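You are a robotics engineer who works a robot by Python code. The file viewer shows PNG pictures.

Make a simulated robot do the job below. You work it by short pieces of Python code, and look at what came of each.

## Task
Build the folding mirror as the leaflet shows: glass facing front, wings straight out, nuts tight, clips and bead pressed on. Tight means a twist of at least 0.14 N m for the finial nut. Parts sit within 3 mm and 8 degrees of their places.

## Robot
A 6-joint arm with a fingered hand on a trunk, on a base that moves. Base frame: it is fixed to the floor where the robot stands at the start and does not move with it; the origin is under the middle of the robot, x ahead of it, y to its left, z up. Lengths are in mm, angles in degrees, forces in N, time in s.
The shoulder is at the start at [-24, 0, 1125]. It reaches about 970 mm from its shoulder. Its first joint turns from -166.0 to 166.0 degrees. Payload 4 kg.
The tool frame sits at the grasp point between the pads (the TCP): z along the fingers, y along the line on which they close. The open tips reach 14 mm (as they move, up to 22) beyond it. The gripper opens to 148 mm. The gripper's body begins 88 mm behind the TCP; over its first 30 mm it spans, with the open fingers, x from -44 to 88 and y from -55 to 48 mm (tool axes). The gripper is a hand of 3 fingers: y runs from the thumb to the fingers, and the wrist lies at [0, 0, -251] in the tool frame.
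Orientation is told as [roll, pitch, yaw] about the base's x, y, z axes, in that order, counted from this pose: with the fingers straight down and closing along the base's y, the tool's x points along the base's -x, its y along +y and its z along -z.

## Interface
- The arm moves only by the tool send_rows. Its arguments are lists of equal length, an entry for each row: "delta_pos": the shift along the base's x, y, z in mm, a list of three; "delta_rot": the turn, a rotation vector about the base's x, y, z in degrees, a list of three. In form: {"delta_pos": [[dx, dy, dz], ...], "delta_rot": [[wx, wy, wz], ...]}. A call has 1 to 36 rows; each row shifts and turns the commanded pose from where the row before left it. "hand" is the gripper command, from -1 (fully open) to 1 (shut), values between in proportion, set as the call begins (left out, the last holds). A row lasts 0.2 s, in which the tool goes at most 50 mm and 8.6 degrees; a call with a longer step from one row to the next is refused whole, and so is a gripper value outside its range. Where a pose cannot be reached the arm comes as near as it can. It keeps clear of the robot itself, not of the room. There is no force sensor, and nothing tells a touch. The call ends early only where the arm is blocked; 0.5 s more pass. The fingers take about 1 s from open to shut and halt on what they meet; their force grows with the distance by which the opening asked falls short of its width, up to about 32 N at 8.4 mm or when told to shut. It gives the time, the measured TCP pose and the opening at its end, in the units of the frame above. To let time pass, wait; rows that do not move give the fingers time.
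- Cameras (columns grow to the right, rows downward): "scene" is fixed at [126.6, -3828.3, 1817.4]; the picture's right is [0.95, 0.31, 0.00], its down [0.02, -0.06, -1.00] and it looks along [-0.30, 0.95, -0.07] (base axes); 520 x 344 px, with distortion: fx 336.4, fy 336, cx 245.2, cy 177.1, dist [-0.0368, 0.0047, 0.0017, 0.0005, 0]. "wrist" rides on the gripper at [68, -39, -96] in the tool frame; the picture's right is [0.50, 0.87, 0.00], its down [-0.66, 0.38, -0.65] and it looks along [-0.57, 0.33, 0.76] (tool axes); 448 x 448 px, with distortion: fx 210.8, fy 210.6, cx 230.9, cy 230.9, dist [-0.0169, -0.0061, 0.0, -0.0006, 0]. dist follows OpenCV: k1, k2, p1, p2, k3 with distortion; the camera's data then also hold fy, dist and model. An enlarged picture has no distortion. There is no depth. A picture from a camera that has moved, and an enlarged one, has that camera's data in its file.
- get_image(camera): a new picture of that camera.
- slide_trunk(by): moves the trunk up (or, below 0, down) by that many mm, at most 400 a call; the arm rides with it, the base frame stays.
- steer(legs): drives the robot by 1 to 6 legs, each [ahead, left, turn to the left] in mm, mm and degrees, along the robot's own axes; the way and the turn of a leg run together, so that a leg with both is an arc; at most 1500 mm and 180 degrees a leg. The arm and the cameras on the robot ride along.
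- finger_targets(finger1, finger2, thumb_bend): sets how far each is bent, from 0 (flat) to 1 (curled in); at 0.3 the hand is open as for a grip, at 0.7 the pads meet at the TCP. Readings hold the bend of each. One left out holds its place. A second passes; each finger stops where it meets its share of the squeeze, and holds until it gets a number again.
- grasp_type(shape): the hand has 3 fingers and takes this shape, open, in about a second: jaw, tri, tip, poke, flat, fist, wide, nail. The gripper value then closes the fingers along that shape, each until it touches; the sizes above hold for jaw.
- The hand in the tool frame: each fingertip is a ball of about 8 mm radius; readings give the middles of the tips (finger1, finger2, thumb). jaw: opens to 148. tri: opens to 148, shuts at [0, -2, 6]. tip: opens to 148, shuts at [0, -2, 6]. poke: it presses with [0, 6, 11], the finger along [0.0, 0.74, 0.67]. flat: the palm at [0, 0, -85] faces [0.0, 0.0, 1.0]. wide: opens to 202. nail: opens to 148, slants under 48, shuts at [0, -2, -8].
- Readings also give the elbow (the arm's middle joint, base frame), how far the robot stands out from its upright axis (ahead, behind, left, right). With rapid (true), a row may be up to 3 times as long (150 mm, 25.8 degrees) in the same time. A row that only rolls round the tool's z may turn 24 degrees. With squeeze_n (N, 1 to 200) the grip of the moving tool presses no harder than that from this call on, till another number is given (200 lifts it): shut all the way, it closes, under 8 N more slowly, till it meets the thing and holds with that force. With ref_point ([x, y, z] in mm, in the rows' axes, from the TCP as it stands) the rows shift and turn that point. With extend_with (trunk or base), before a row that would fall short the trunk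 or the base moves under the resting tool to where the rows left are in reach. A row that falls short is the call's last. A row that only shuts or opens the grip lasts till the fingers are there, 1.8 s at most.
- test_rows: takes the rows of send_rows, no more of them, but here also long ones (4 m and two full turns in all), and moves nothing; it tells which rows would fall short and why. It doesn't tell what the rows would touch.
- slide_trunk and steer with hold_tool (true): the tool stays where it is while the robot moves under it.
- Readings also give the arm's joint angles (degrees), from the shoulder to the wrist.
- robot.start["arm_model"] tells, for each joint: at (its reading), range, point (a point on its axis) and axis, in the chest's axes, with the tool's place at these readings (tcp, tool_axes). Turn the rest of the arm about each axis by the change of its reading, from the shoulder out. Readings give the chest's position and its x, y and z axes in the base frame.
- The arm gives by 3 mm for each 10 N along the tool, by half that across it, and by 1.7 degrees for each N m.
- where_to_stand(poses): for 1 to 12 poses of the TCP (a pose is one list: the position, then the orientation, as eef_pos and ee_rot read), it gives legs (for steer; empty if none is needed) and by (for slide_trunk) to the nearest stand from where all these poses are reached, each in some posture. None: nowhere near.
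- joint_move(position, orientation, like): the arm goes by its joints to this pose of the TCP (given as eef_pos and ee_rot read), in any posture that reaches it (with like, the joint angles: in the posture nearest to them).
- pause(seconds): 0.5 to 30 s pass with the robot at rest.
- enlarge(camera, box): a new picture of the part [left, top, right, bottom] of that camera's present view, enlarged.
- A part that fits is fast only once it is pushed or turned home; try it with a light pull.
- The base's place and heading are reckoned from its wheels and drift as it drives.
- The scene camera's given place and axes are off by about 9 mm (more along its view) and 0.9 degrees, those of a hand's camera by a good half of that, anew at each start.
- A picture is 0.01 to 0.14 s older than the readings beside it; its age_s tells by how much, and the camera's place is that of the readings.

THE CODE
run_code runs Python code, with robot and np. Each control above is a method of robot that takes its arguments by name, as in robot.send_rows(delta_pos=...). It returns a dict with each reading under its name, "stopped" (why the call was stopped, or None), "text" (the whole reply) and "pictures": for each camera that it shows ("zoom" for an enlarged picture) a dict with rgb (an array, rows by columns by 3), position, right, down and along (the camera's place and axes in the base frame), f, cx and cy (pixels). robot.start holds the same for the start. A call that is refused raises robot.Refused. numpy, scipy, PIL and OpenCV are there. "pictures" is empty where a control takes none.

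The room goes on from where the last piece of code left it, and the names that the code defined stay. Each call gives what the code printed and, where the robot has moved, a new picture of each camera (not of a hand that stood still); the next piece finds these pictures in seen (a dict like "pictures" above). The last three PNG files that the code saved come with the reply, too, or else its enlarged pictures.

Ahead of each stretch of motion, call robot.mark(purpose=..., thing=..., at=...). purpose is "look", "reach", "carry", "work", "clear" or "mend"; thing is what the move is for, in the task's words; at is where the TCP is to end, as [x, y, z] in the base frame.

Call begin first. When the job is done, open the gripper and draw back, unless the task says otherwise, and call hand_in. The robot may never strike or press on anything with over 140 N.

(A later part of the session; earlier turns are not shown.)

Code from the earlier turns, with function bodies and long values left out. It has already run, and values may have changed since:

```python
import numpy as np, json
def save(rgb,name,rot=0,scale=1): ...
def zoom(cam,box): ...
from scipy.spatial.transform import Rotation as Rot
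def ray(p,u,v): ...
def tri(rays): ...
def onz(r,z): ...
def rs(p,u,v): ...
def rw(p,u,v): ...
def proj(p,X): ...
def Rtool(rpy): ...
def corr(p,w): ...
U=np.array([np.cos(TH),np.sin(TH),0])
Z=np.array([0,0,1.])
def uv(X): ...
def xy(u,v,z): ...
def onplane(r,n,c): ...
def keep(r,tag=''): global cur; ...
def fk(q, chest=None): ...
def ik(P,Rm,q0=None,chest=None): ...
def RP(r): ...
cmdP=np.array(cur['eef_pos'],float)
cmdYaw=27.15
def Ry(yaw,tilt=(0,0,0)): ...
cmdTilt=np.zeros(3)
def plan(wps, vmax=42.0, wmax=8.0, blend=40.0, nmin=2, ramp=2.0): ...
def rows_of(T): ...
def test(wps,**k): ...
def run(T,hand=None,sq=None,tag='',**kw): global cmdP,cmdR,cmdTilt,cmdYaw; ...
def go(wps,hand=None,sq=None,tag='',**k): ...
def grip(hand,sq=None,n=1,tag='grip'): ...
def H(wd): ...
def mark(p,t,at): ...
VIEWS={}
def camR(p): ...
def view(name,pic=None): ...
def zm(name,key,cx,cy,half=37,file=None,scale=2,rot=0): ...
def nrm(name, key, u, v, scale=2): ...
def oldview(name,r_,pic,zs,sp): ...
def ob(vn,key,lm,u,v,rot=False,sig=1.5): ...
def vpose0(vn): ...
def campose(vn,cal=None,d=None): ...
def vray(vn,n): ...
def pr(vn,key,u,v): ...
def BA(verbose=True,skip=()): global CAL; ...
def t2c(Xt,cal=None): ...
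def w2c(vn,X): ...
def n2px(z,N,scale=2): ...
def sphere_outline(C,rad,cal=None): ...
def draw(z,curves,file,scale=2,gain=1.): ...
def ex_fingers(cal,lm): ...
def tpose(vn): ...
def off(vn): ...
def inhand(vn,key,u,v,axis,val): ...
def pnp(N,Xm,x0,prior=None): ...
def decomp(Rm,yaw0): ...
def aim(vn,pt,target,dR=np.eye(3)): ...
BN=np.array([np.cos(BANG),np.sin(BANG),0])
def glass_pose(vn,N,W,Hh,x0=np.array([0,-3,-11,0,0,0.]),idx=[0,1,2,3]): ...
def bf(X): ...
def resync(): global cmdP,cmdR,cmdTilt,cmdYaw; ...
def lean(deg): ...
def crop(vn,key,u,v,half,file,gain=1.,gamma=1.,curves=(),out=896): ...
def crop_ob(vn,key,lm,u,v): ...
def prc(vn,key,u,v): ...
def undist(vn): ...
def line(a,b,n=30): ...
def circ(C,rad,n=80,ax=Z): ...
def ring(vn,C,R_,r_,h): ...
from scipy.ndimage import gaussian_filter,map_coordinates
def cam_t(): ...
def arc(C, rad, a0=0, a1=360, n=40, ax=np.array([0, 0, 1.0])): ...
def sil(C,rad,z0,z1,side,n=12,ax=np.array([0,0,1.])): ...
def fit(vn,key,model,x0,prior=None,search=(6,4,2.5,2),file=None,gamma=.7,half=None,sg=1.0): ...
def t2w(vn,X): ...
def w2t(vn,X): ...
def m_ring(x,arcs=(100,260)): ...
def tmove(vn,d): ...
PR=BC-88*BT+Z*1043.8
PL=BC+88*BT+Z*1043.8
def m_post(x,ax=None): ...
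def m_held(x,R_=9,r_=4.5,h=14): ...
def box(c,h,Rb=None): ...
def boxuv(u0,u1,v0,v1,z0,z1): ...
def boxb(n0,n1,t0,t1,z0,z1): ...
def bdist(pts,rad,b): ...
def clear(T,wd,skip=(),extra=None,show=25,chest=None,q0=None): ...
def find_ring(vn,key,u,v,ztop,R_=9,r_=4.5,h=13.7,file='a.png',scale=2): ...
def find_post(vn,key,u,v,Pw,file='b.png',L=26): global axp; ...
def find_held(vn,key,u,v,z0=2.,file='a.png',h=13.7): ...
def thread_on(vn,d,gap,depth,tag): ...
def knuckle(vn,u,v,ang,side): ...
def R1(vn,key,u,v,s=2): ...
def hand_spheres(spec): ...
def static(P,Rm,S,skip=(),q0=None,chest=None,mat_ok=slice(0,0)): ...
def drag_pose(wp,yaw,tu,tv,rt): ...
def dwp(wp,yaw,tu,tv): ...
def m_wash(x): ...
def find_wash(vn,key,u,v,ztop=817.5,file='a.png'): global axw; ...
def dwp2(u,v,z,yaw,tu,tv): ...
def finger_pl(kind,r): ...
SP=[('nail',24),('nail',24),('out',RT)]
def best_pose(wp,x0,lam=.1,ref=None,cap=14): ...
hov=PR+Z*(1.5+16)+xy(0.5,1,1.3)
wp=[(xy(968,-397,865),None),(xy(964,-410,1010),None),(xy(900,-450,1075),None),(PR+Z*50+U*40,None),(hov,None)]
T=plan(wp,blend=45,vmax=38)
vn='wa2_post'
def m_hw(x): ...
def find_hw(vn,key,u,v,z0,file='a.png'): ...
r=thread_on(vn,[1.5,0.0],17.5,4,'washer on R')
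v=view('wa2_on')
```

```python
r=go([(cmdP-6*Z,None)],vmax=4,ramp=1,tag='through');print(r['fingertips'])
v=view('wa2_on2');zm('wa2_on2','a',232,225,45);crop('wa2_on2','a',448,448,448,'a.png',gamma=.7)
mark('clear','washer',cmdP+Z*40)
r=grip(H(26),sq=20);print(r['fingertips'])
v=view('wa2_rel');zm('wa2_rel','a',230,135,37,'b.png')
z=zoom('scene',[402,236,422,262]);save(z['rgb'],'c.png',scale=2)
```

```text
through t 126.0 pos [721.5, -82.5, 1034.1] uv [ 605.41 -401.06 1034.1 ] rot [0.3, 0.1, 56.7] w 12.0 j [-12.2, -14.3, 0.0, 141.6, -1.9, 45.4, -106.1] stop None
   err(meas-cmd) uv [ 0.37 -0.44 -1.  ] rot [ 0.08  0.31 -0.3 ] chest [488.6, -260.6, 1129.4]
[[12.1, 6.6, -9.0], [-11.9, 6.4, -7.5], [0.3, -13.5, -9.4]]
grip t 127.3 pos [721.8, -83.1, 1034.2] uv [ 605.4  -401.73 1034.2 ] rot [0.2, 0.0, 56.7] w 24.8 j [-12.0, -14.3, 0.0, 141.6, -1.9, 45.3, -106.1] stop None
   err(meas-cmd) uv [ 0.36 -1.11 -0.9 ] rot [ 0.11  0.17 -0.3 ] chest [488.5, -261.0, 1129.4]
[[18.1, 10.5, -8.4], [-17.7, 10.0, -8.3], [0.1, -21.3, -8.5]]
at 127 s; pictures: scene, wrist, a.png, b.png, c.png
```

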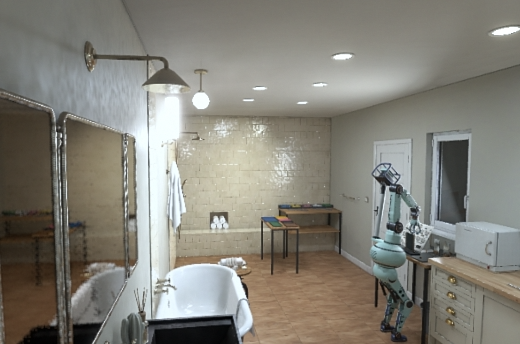

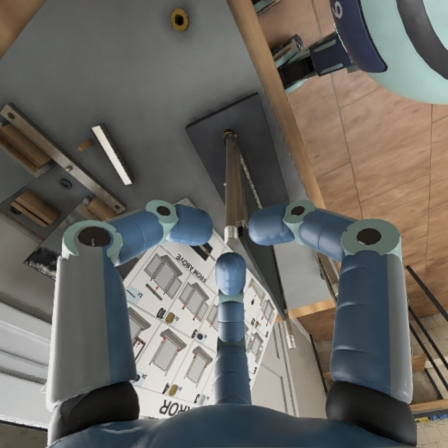

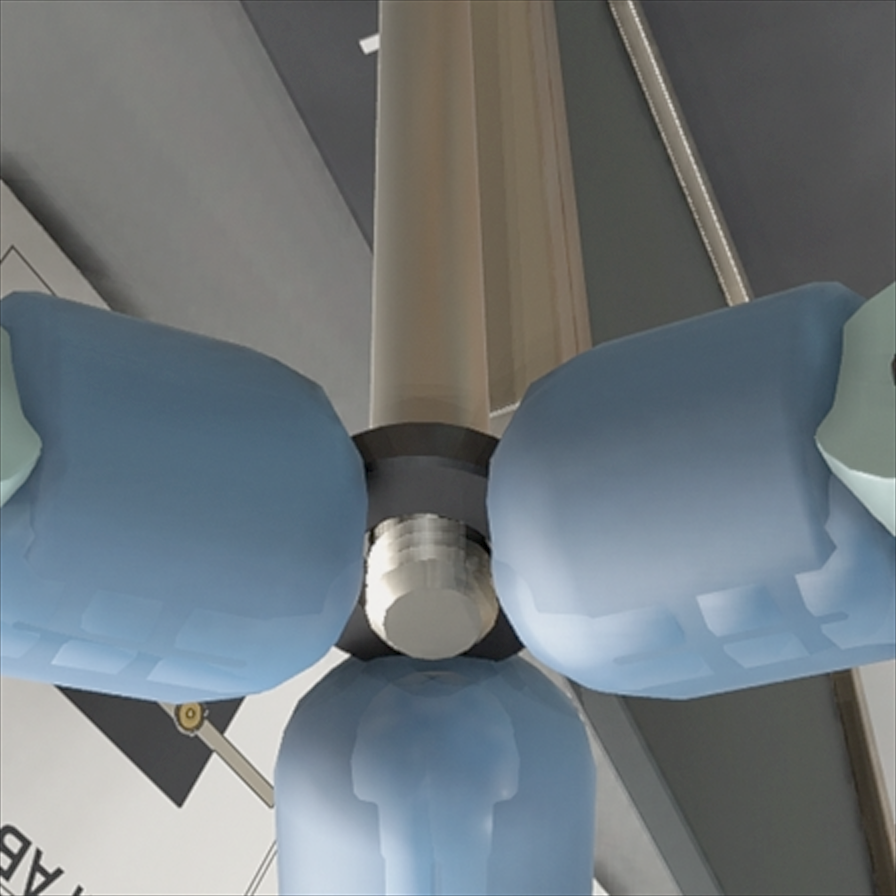

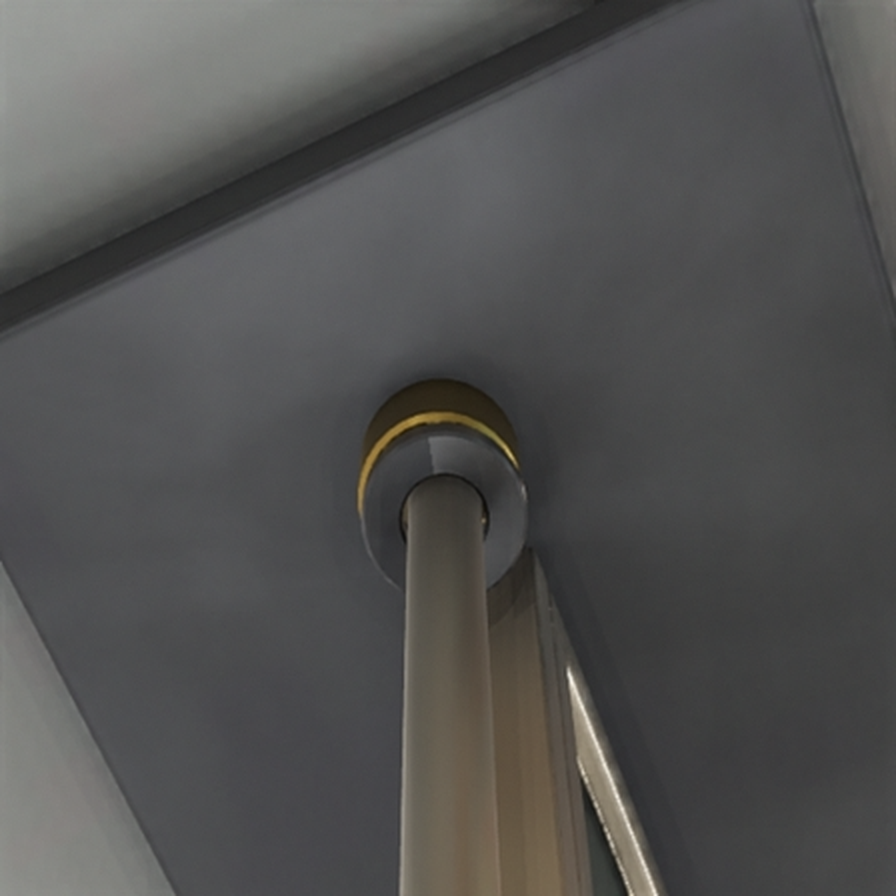

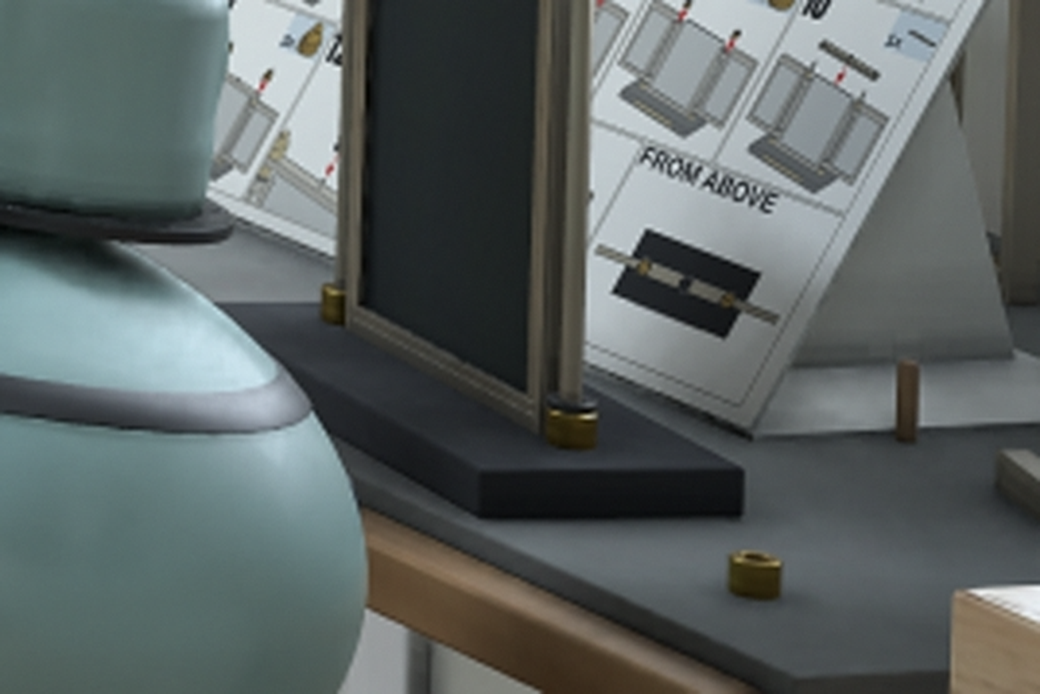

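```python
OFF=xy(0.3,-0.7,-1.3)
up=cmdP+Z*50+U*10
r=go([(cmdP+Z*25,None),(up,None)],tag='clear')
hov=dwp2(1016.5,-486.3,837,52,7.5,22.5)
mark('reach','washer',hov[0])
r=keep(robot.finger_targets(thumb_bend=0.35),'thumb');print(r['fingertips'],r['bend'])
wp=[(xy(900,-440,1075),None),(xy(968,-425,1030),57,np.zeros(3)),(xy(969,-420,915),55,hov[2]*.3),hov]
T=plan(wp,blend=30,vmax=38);clear(T,SP)
```

```text
clear t 128.3 pos [732.9, -77.4, 1083.5] uv [ 617.88 -401.69 1083.5 ] rot [0.2, 0.0, 56.7] w 25.4 j [-12.0, -17.9, 0.0, 135.1, -1.7, 55.4, -106.6] stop None
   err(meas-cmd) uv [ 2.84 -1.07 -1.6 ] rot [ 0.11  0.17 -0.3 ] chest [488.7, -261.0, 1129.4]
thumb t 129.2 pos [732.9, -77.4, 1083.4] uv [ 617.88 -401.69 1083.4 ] rot [0.2, 0.0, 56.7] w 63.1 j [-12.0, -17.8, 0.0, 135.1, -1.7, 55.4, -106.6] stop None
[[17.9, 11.0, -7.9], [-17.7, 10.0, -8.3], [0.2, -63.9, 4.0]] [0.68, 0.68, 0.34]
clearance {'sill': (12.9, 14.5, 'finger'), 'gA': (13.7, 13.5, 'finger'), 'gB': (19.4, 15.0, 'cam')} rows 17 | q min [ -12.  -18.    0.   70.   -2.   47. -145.] max [   7.   48.    0.  135.   34.   67. -106.]
at 129 s; pictures: scene, wrist
```

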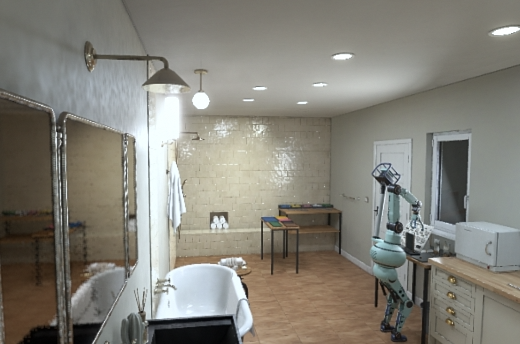

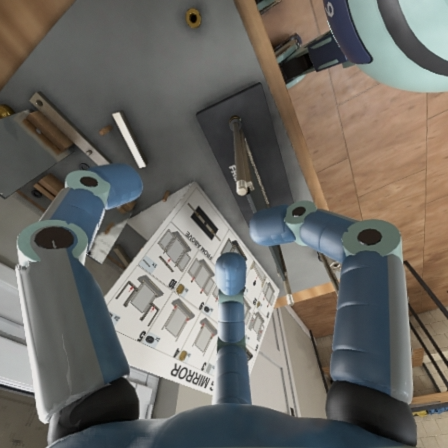

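```python
r=run(T,tag='over wa3');print(r['fingertips'],r['bend'])
vn='wa3_over';v=view(vn);v['sp']=(1.5,.2)
z=zm(vn,'a',125,160,45);p=n2px(z,w2c(vn,xy(1016.5,-486.3,818)))[0];print(p)
xw=find_wash(vn,'a',*p,ztop=818,file='a.png')
```

```text
over wa3 t 132.9 pos [1071.1, 63.8, 864.4] uv [ 983.32 -429.42  864.4 ] rot [17.6, -16.1, 49.5] w 71.3 j [6.9, 48.4, 0.0, 77.2, 34.0, 46.8, -145.1] stop None
   err(meas-cmd) uv [-0.03 -2.91 -0.84] rot [-0.02 -0.1  -0.01] chest [488.7, -261.1, 1129.4]
[[17.9, 11.0, -7.9], [-17.7, 10.0, -8.3], [0.0, -72.9, 5.7]] [0.68, 0.68, 0.35]
[401.75 341.29]
washer [  4.87 -77.53  25.28   9.01   4.27   4.29] rms 0.39 world [1016.52 -486.68  818.05]
at 133 s; pictures: scene, wrist, a.png
```

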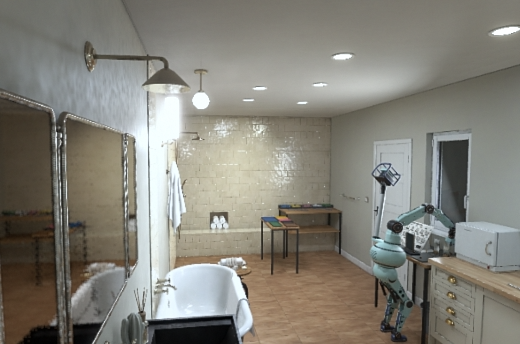

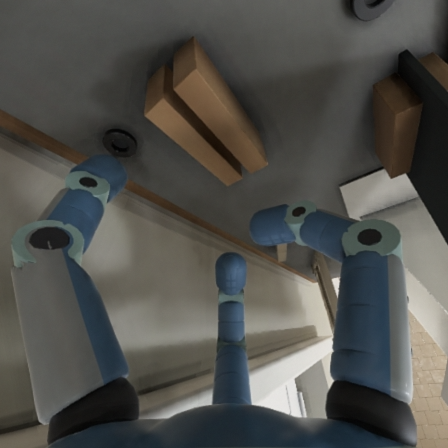

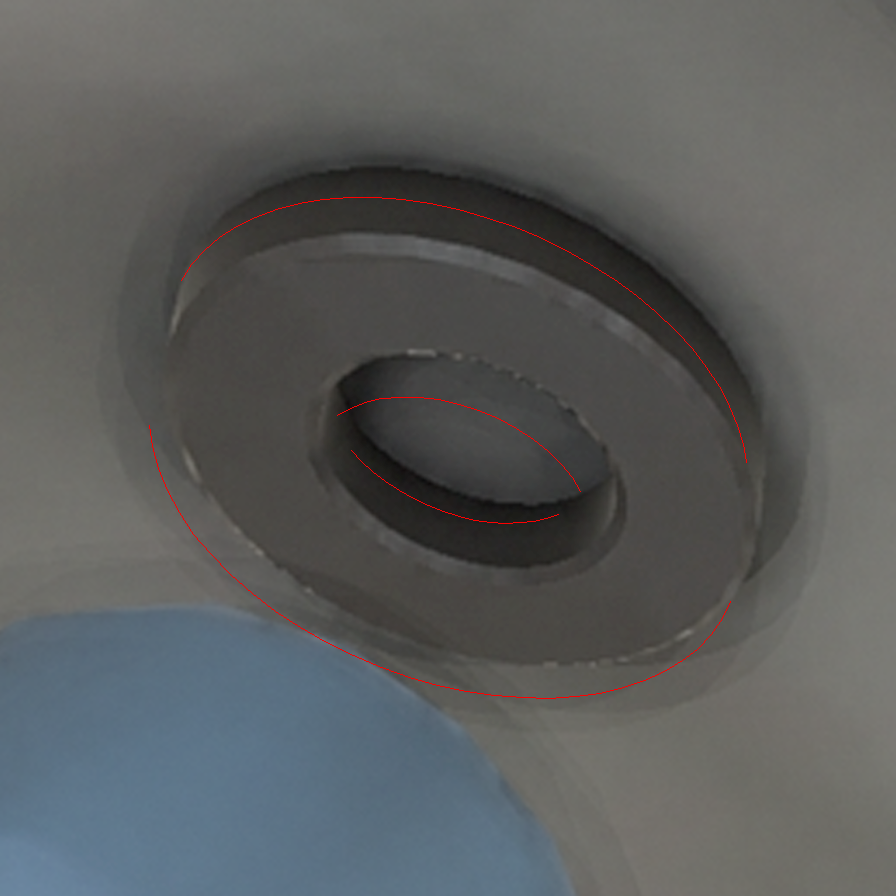

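```python
xw=find_wash(vn,'a',p[0]+8,p[1]-18,ztop=818,file='a.png');W3w=t2w(vn,xw[:3]);u_,v_,_=uv(W3w)
OFF=off(vn)*[1,1,0]+Z*-1.2;print(uv(OFF));TT=np.array([0,-72.7,6.0])
w0_=dwp2(u_,v_,831,52,7,22.5);w1_=dwp2(u_,v_,822,52,7,22.5)
mark('work','washer',dwp2(977,-384,822,55,-8.5,14)[0])
T=plan([w0_,w1_],vmax=6,wmax=2,blend=3,ramp=1);clear(T,SP)
r=run(T,tag='press wa3');print(cur['fingertips'])
T=plan([dwp2(1009,-462,822,54,4.5,17.5),dwp2(1003,-436,822,56,-1.5,15)],vmax=9,wmax=2.5,blend=10,ramp=1.5);clear(T,SP)
r=run(T,tag='drag 1');print(cur['fingertips'])
v=view('wa3_d1');v['sp']=(1.5,.2)
zm('wa3_d1','a',110,165,45,'b.png')
print('tip world',uv(t2w('wa3_d1',np.array(cur['fingertips'][2]))))
```

```text
washer [  6.63 -77.19  24.94   9.     4.47   3.77] rms 0.39 world [1014.76 -487.17  817.97]
[-0.01 -2.22 -1.2 ]
clearance {'sill': (13.3, 0.0, 'body'), 'rackC': (14.4, 4.0, 'finger'), 'gB': (20.4, 2.5, 'cam'), 'gA': (21.8, 4.0, 'finger')} rows 4 | q min [   7.   48.    0.   77.   34.   46. -145.] max [   7.   50.    0.   78.   34.   47. -145.]
press wa3 t 133.9 pos [1069.3, 64.8, 850.3] uv [ 982.17 -427.71  850.3 ] rot [18.0, -15.7, 49.4] w 71.3 j [6.7, 50.0, 0.0, 76.8, 34.4, 46.2, -145.5] stop None
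   err(meas-cmd) uv [ 0.16 -2.08  0.1 ] rot [ 0.15  0.02 -0.1 ] chest [488.6, -261.1, 1129.4]
[[17.9, 11.0, -7.9], [-17.7, 10.0, -8.3], [-0.1, -72.2, 5.9]]
clearance {'rackC': (13.1, 8.0, 'finger'), 'gA': (14.5, 8.0, 'finger'), 'sill': (15.2, 8.0, 'body'), 'gB': (19.5, 3.0, 'cam')} rows 8 | q min [  -1.   49.    0.   71.   19.   45. -145.] max [   7.   52.    0.   77.   34.   52. -130.]
drag 1 t 136.0 pos [1035.1, 106.3, 846.6] uv [ 970.54 -375.21  846.6 ] rot [13.5, -5.5, 55.5] w 73.1 j [-1.2, 51.7, 0.0, 71.0, 18.3, 52.5, -129.2] stop None
   err(meas-cmd) uv [ 2.39 -1.18  0.24] rot [-0.55 -0.1   0.18] chest [488.3, -261.0, 1129.4]
[[17.9, 11.0, -7.9], [-17.7, 10.0, -8.3], [0.3, -74.9, 6.0]]
tip world [1005.63 -437.2   824.29]
at 136 s; pictures: scene, wrist, a.png, b.png
```

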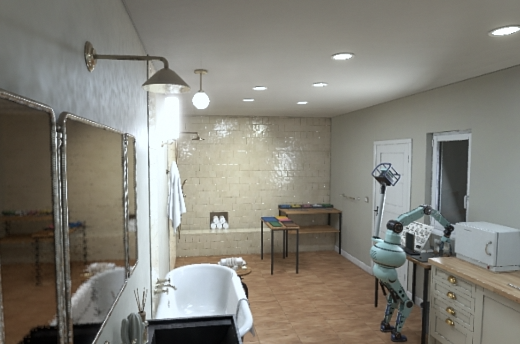

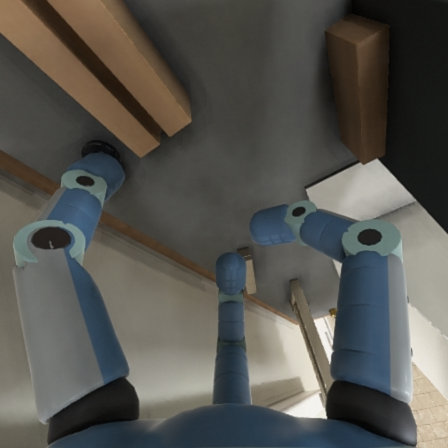

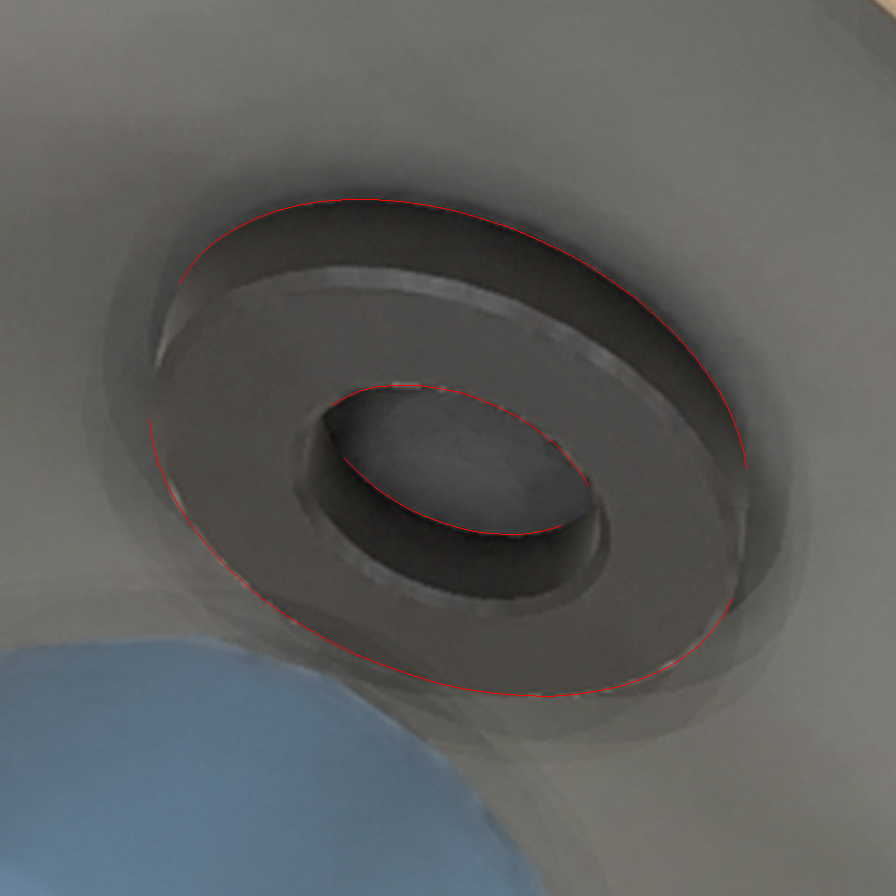

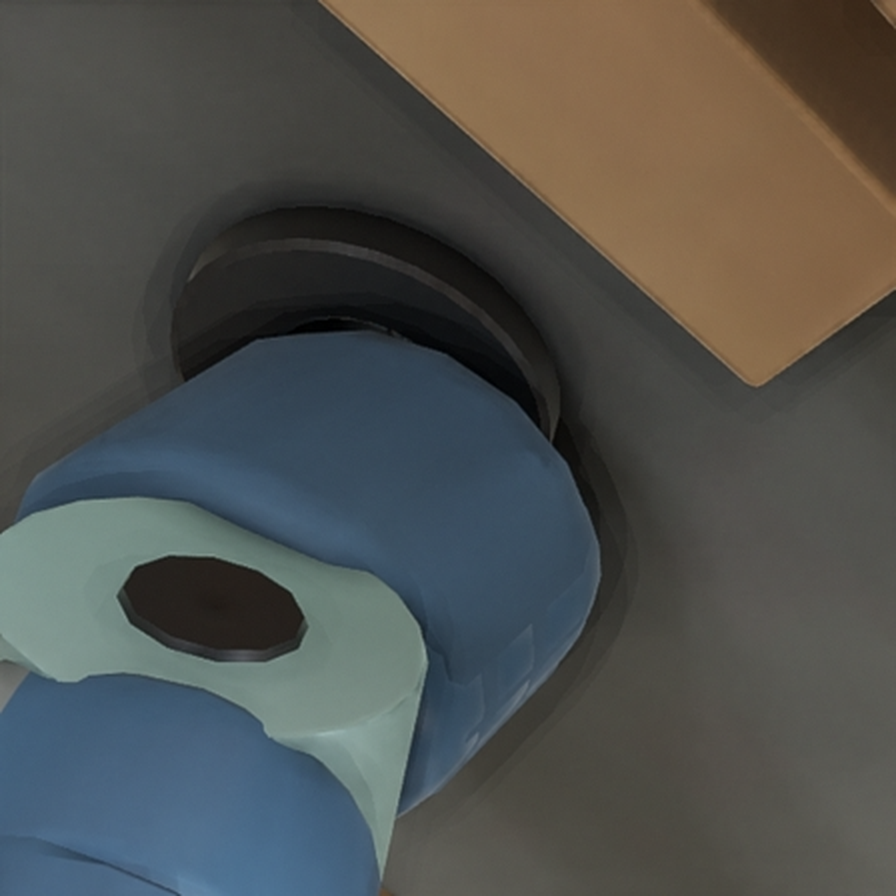

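```python
for vn_,top in(('wa3_d1',(367,345)),('wa2_d2',(412,412))):
    axw=tpose(vn_)[0].T@(-Z);C0=w2t(vn_,onz(pr(vn_,'a',*top),818))
    x,rms=fit(vn_,'a',lambda x:[arc(x+3.7*axw,9,-70,70,30,axw),arc(x+0.5*axw,9,-50,50,30,axw)],C0,prior=lambda x:[((x-C0)@axw)*10],file='a.png' if vn_=='wa3_d1' else 'b.png',search=(8,5,3,2))
    print(vn_,uv(t2w(vn_,x)),rms,'tip',uv(t2w(vn_,VIEWS[vn_]['tips'][2])))
```

```text
wa3_d1 [1005.06 -444.24  817.99] 0.6056339620184127 tip [1005.63 -437.2   824.29]
wa2_d2 [1005.54 -412.68  818.01] 0.5174307533827899 tip [1005.93 -409.32  823.29]
at 136 s; pictures: a.png, b.png
```

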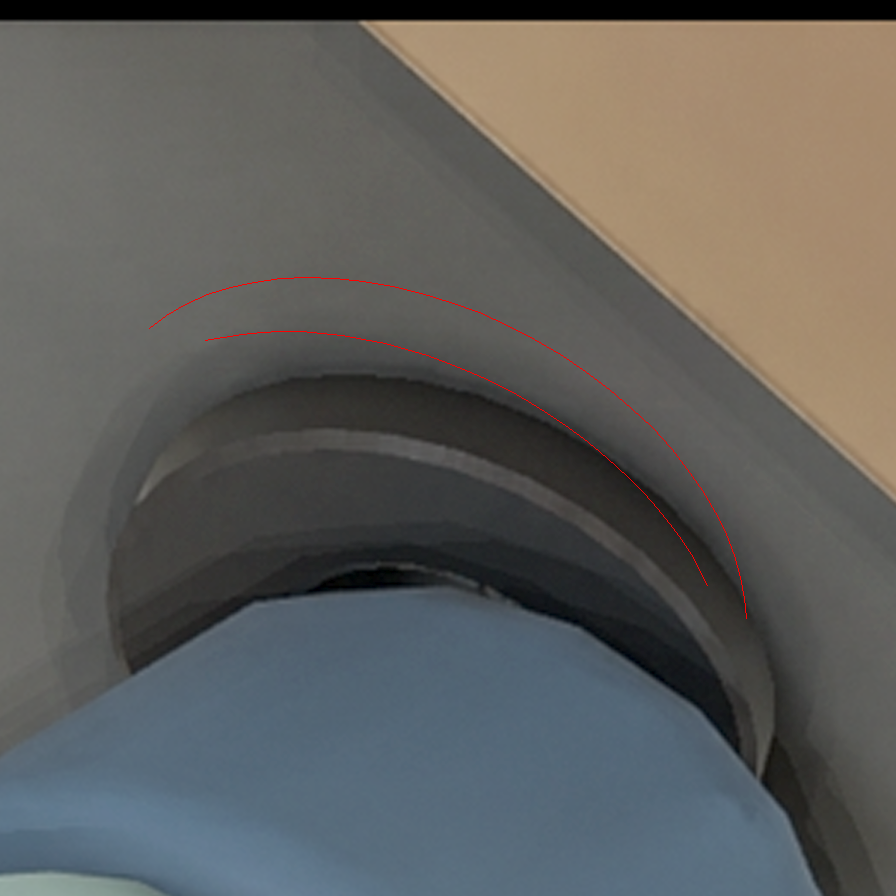

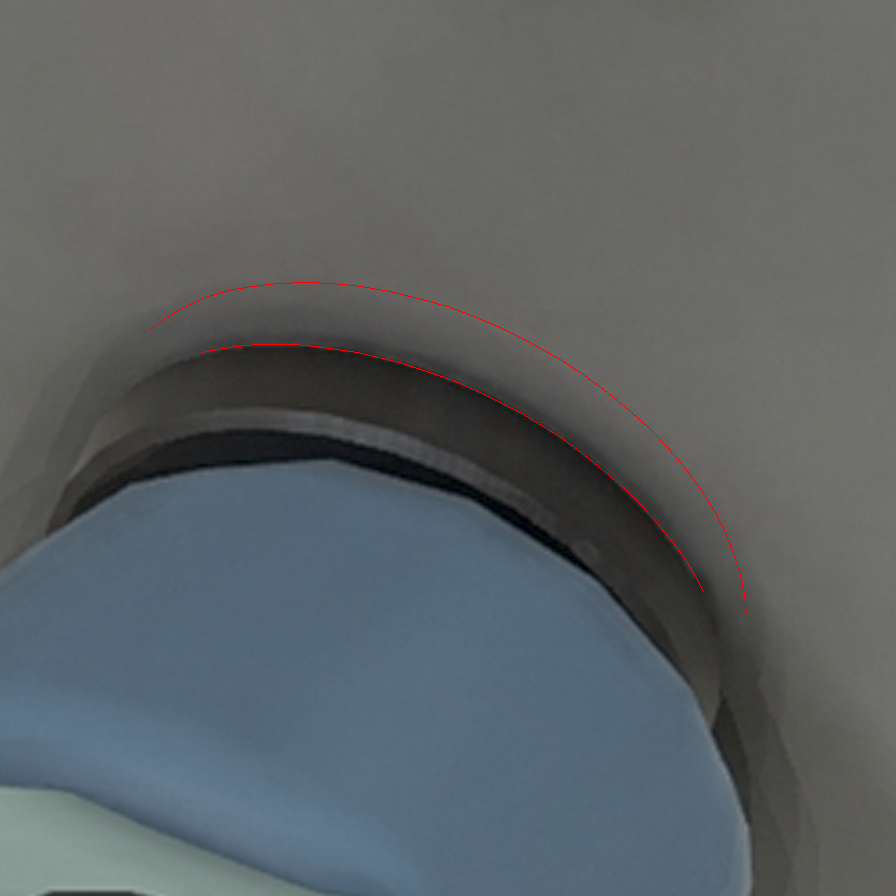

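```python
OFF=xy(0.5,-1.2,-1.2)
T=plan([dwp2(1005,-437,830,56,-1.5,15),dwp2(1007.5,-443,830,56,-1,15),dwp2(1007.5,-443.5,822,56,-1,15)],vmax=5,blend=2,ramp=1)
r=run(T,tag='reseat');print(cur['fingertips'])
T=plan([dwp2(1000,-425,822,56,-2.5,14.5),dwp2(975,-383,822,55,-8.5,14)],vmax=9,wmax=2.5,blend=10,ramp=1.5);clear(T,SP)
r=run(T,tag='drag 2');print(cur['fingertips'])
v=view('wa3_d2');v['sp']=(1.5,.2)
zm('wa3_d2','a',110,165,45,'b.png')
tw=t2w('wa3_d2',np.array(cur['fingertips'][2]));print('tip world',uv(tw))
```

```text
reseat t 137.6 pos [1040.5, 99.9, 846.5] uv [ 972.45 -383.37  846.5 ] rot [13.8, -6.3, 55.4] w 71.2 j [-0.2, 52.1, 0.0, 70.4, 19.2, 52.4, -130.9] stop None
   err(meas-cmd) uv [ 0.44 -0.85  0.44] rot [0.05 0.14 0.18] chest [488.5, -261.1, 1129.4]
[[17.9, 11.0, -7.9], [-17.7, 10.0, -8.3], [0.2, -72.9, 5.8]]
clearance {'gA': (5.6, 5.5, 'finger'), 'rackC': (11.4, 3.0, 'finger'), 'sill': (12.5, 0.0, 'body'), 'strutR': (22.5, 9.0, 'finger')} rows 9 | q min [  -6.   52.    0.   69.   16.   52. -130.] max [  -0.   53.    0.   71.   19.   59. -121.]
drag 2 t 139.9 pos [988.0, 141.0, 850.3] uv [ 944.33 -322.91  850.3 ] rot [16.0, 0.9, 55.2] w 71.8 j [-6.3, 52.9, 0.0, 68.4, 16.1, 59.0, -120.9] stop None
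   err(meas-cmd) uv [ 1.55 -1.34  0.88] rot [-0.19 -0.3   0.07] chest [488.4, -261.1, 1129.4]
[[17.9, 11.0, -7.9], [-17.7, 10.0, -8.3], [0.6, -73.1, 6.4]]
tip world [ 975.33 -383.33  824.24]
at 140 s; pictures: scene, wrist, b.png
```

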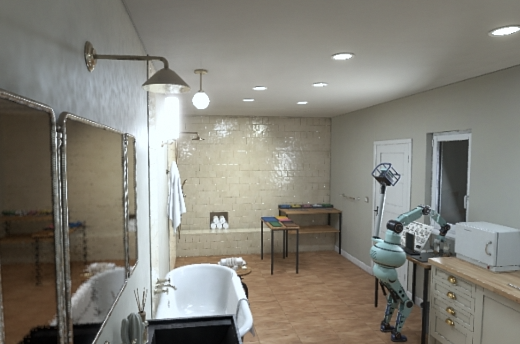

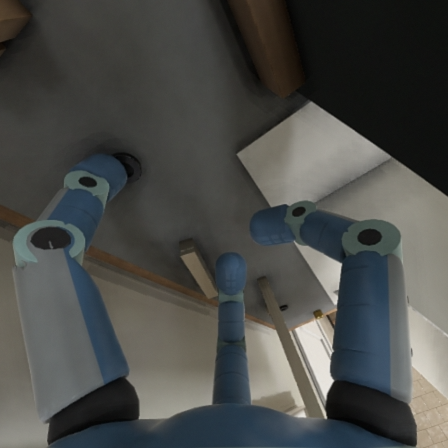

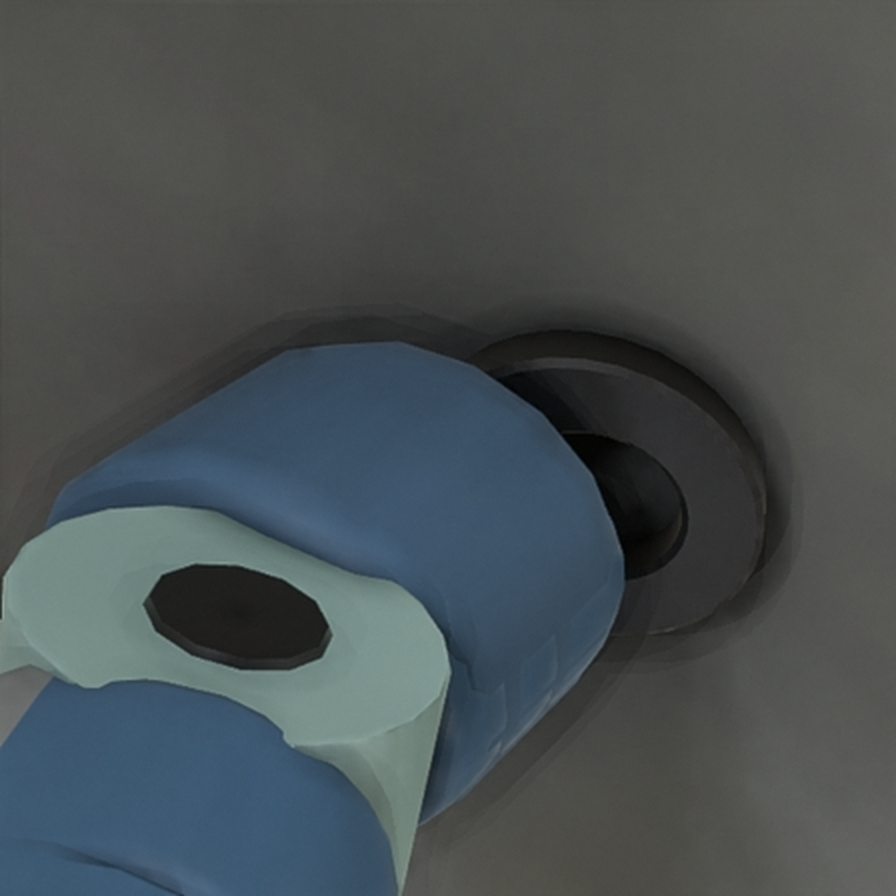

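```python
W=onz(pr('wa3_d2','a',595,500),819);print(uv(W))
hov=(xy(max(uv(W)[0],972),uv(W)[1],845)-xy(0.4,-0.8,-1.2),57,np.zeros(3))
mark('reach','washer',W)
r=go([(cmdP+Z*16,None)],vmax=8,ramp=1,tag='lift')
r=keep(robot.finger_targets(thumb_bend=0.56),'thumb');print(r['fingertips'],r['bend'])
T=plan([(cmdP*.5+hov[0]*.5+U*4,56,cmdTilt*.5),hov],vmax=12,wmax=2.5);clear(T,SP)
r=run(T,tag='over wa3');print(r['fingertips'],r['bend'])
```

```text
[ 972.44 -378.56  819.  ]
lift t 141.2 pos [988.1, 140.5, 865.4] uv [ 944.19 -323.4   865.4 ] rot [16.1, 0.8, 55.1] w 71.1 j [-6.2, 51.3, 0.0, 68.7, 16.0, 60.3, -120.5] stop None
   err(meas-cmd) uv [ 1.41 -1.83 -0.02] rot [-0.05 -0.28 -0.03] chest [488.5, -261.0, 1129.4]
thumb t 142.4 pos [988.0, 140.5, 865.2] uv [ 944.1  -323.36  865.2 ] rot [16.1, 0.8, 55.2] w 36.1 j [-6.2, 51.3, 0.0, 68.7, 16.0, 60.3, -120.5] stop None
[[17.9, 11.0, -7.9], [-17.7, 10.0, -8.3], [0.1, -34.5, 5.7]] [0.68, 0.68, 0.37]
clearance {'gA': (10.0, 0.0, 'cam'), 'sill': (13.1, 9.0, 'body'), 'rackC': (16.0, 7.0, 'finger'), 'strutR': (22.5, 0.0, 'finger')} rows 10 | q min [  -7.   51.    0.   69.   -1.   50. -120.] max [  -6.   51.    0.   71.   16.   60. -112.]
over wa3 t 144.7 pos [1039.2, 104.2, 845.2] uv [ 973.24 -378.94  845.2 ] rot [0.0, 0.3, 56.9] w 23.5 j [-6.7, 51.4, 0.0, 70.4, -1.2, 50.9, -112.3] stop None
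   err(meas-cmd) uv [ 1.2  -1.18 -1.  ] rot [-0.25  0.16 -0.1 ] chest [488.5, -261.0, 1129.4]
[[17.9, 11.0, -7.9], [-17.7, 10.0, -8.3], [-0.6, -23.0, -4.2]] [0.68, 0.68, 0.57]
at 145 s; pictures: scene, wrist
```

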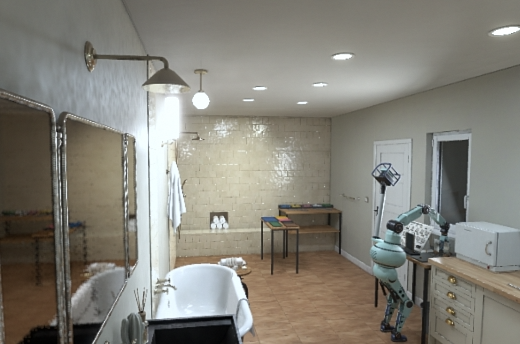

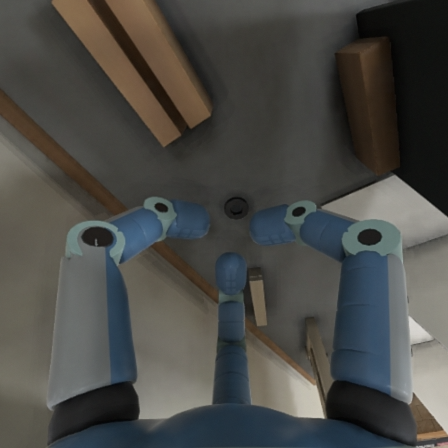

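```python
def blob(vn,key,guess,thr=None,rad=170):
    z=VIEWS[vn]['zs'][key];g=gaussian_filter(z['rgb'].astype(float).mean(2),1);yy,xx=np.mgrid[:g.shape[0],:g.shape[1]]
    c=(np.array(guess)+.5)/2-.5;m=(xx-c[0])**2+(yy-c[1])**2<(rad/2)**2
    bg=np.median(g[m]) if thr is None else thr;mm=m&(g<(np.percentile(g[m],90)+np.percentile(g[m],10))/2)
    from scipy.ndimage import binary_fill_holes,label
    lb,n=label(binary_fill_holes(mm));k=np.argmax(np.bincount(lb.ravel())[1:])+1;return np.array([xx[lb==k].mean(),yy[lb==k].mean()])*2+.5
vn='wa3_hov';v=view(vn);v['sp']=(1.5,.2)
z=zm(vn,'a',232,215,45,'b.png');p=n2px(z,[nrm(vn,None,236,208)])[0];p=blob(vn,'a',p)+[0,12];print(p)
xw=find_wash(vn,'a',*p,ztop=818)
```

```text
[489.25 384.8 ]
washer [-0.18  5.09 27.44  9.    4.4   3.49] rms 0.3 world [ 970.65 -374.7   817.98]
at 145 s; pictures: b.png, a.png
```

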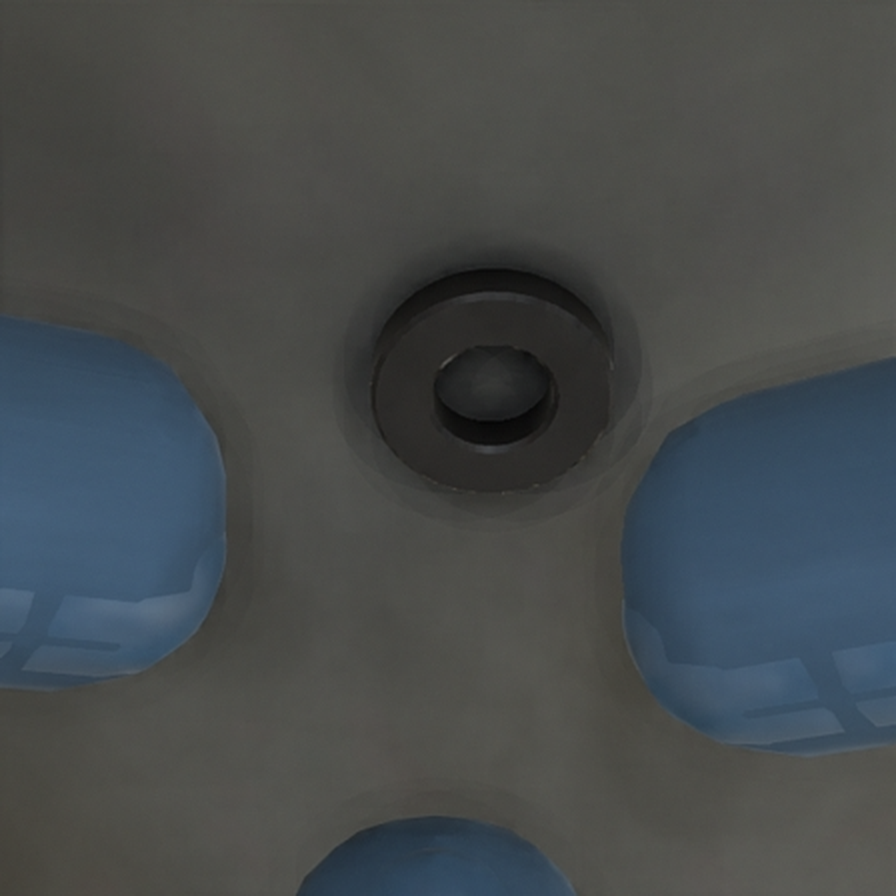

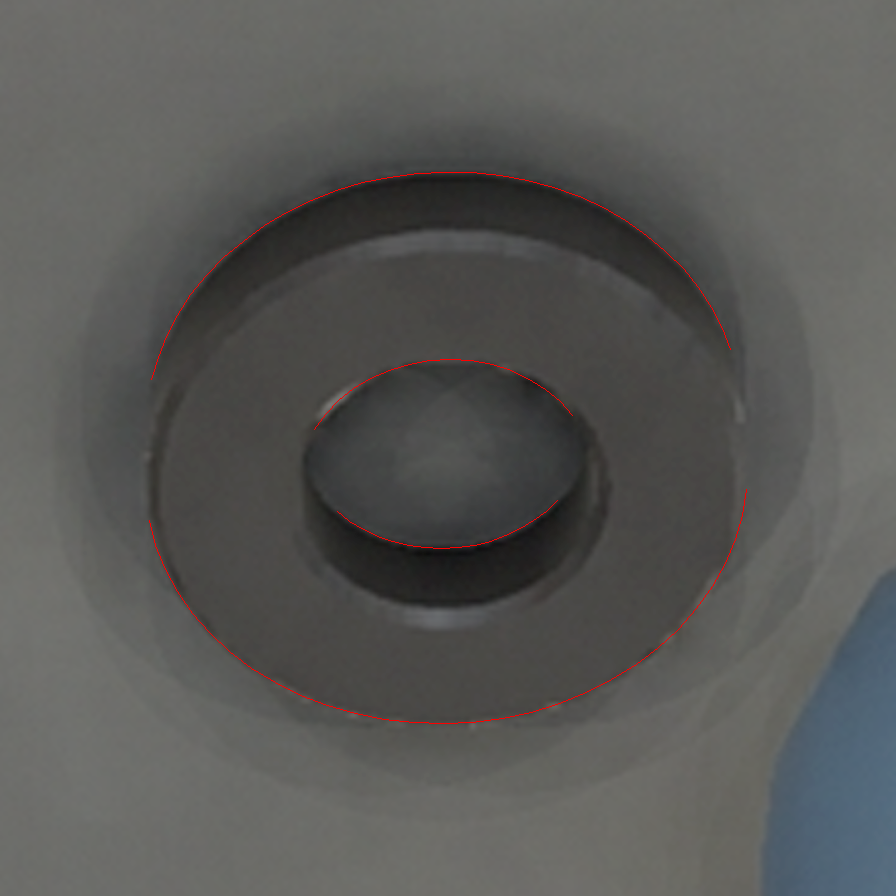

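```python
def nail_down(vn,xw,zt=814.3,hand=H(29),via=None):
    tgt=cmdP+(t2w(vn,xw[:3])*[1,1,0]+Z*zt-tpose(vn)[1])
    T=plan([(tgt+Z*10,None),(tgt,None)],vmax=8,blend=5,ramp=2);clear(T,29)
    r=run(T,hand=hand,tag='nails down');print(r['fingertips'],r['bend']);return r
r=nail_down(vn,xw)
tips=np.array(r['fingertips'])
if abs(tips[:,2]+8).max()<1.6:
    r=grip(1,sq=5);print(r['fingertips'])
v=view('wa3_grip');v['sp']=(1.5,.2)
zm('wa3_grip','a',230,235,45);crop('wa3_grip','a',448,448,448,'b.png',gamma=.6)
```

```text
clearance {'sill': (13.1, 0.0, 'body'), 'clip2': (14.9, 6.0, 'finger'), 'gA': (15.3, 4.5, 'finger'), 'rackC': (15.3, 6.0, 'finger'), 'rackA': (16.5, 6.0, 'finger'), 'leaflet': (18.7, 6.0, 'arm'), 'foot': (20.9, 6.0, 'finger')} rows 6 | q min [  -7.   51.    0.   71.   -1.   48. -112.] max [  -7.   54.    0.   71.   -1.   50. -112.]
nails down t 146.4 pos [1034.7, 106.8, 815.2] uv [ 970.41 -374.58  815.2 ] rot [0.0, 0.3, 56.9] w 28.8 j [-7.1, 54.3, 0.0, 70.2, -1.4, 48.1, -111.7] stop None
   err(meas-cmd) uv [ 0.85 -1.26  0.12] rot [-0.25  0.16 -0.1 ] chest [488.5, -261.1, 1129.4]
[[19.9, 11.9, -7.1], [-18.1, 11.2, -8.3], [-0.3, -22.5, -7.6]] [0.67, 0.67, 0.56]
grip t 147.9 pos [1034.7, 106.7, 815.0] uv [ 970.37 -374.67  815.  ] rot [0.0, 0.3, 56.9] w 11.4 j [-7.0, 54.3, 0.0, 70.2, -1.4, 48.1, -111.7] stop None
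   err(meas-cmd) uv [ 0.81 -1.34 -0.08] rot [-0.25  0.16 -0.1 ] chest [488.5, -261.1, 1129.4]
[[12.8, 6.8, -8.5], [-10.7, 6.1, -7.8], [-0.3, -14.5, -7.7]]
at 148 s; pictures: scene, wrist, b.png
```

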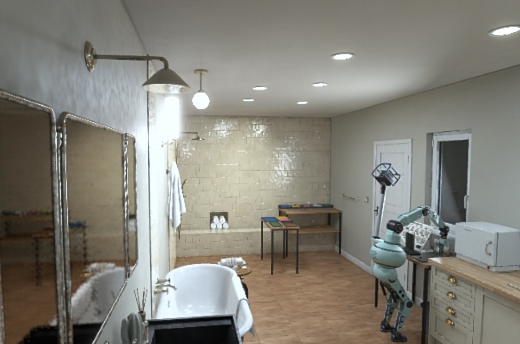

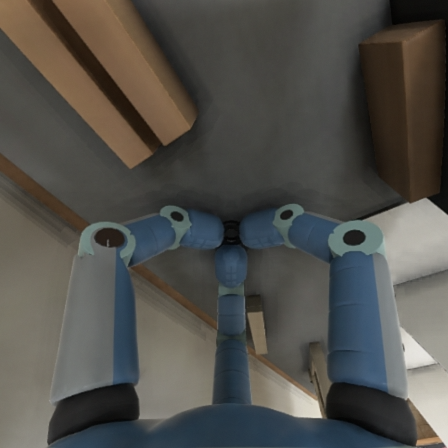

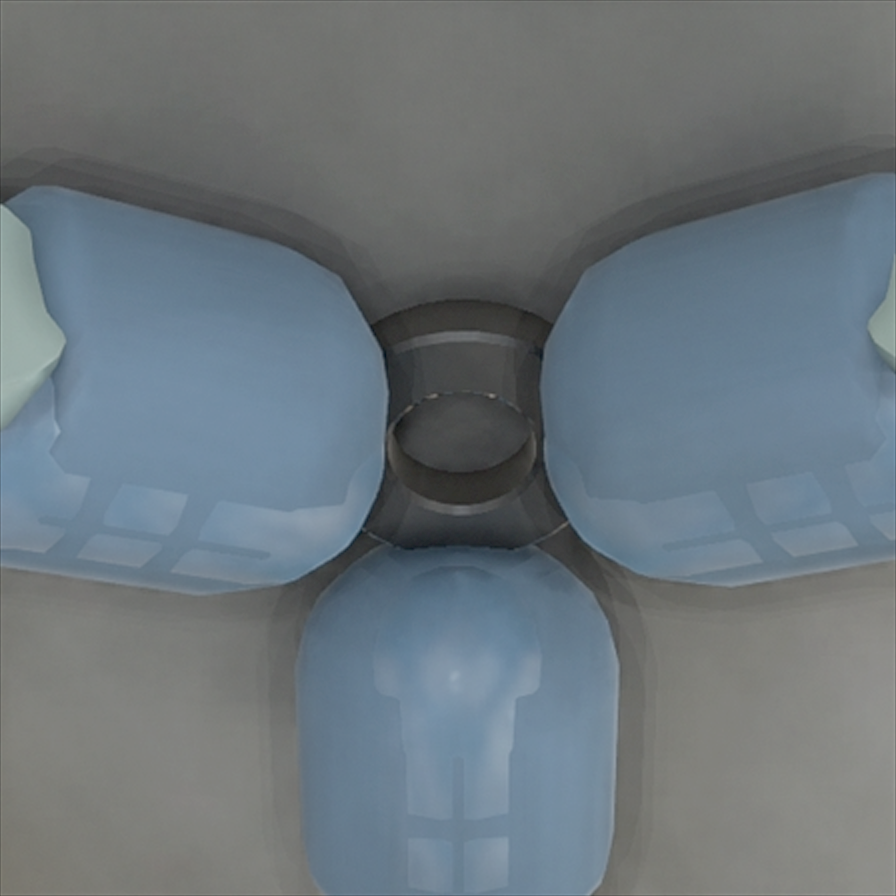

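```python
mark('carry','washer',PL)
r=run(np.array([np.r_[cmdP+Z*d,cmdYaw,cmdTilt] for d in(0,5,13,21)]),tag='lift');print(r['fingertips'],r['gripper_width'])
assert r['gripper_width']>8
hov=PL+Z*(1.5+16)+xy(0.3,0.3,1.3)
wp=[(xy(968,-385,875),None),(xy(964,-410,1010),None),(xy(900,-445,1080),None),(xy(780,-410,1105),None),(PL+Z*50+BN*30,None),(hov,None)]
T=plan(wp,blend=45,vmax=40);clear(T,12)
r=run(T,tag='wa3 over L');print(r['fingertips'])
vn='wa3_post';v=view(vn);v['sp']=(1.5,.2)
zm(vn,'a',232,215,45,'a.png');zm(vn,'w',305,175,50,'c.png')
```

```text
lift t 149.0 pos [1035.1, 106.3, 835.7] uv [ 970.54 -375.21  835.7 ] rot [0.0, 0.3, 56.9] w 11.0 j [-7.1, 52.1, 0.0, 71.0, -1.3, 49.6, -111.7] stop None
   err(meas-cmd) uv [ 0.98 -1.88 -0.38] rot [-0.25  0.16 -0.1 ] chest [488.6, -261.0, 1129.4]
[[12.8, 6.8, -8.5], [-10.7, 6.1, -7.8], [-0.3, -14.5, -7.7]] 11.0
clearance {'sill': (14.4, 1.5, 'body'), 'gA': (17.0, 3.0, 'finger'), 'postL': (18.6, 19.0, 'finger')} rows 19 | q min [ -41.   -1.    0.   71.   -6.   49. -118.] max [ -2.  52.   0. 123.  -0.  66. -75.]
wa3 over L t 153.3 pos [664.3, 83.3, 1062.2] uv [ 629.71 -227.37 1062.2 ] rot [-0.1, 0.3, 56.9] w 11.9 j [-41.5, -1.2, 0.0, 123.4, -6.4, 52.4, -74.5] stop None
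   err(meas-cmd) uv [-0.18 -1.13 -0.4 ] rot [-0.31  0.08 -0.1 ] chest [488.5, -261.0, 1129.4]
[[12.8, 6.8, -8.5], [-10.8, 6.3, -8.1], [-0.3, -14.5, -7.7]]
at 153 s; pictures: scene, wrist, a.png, c.png
```

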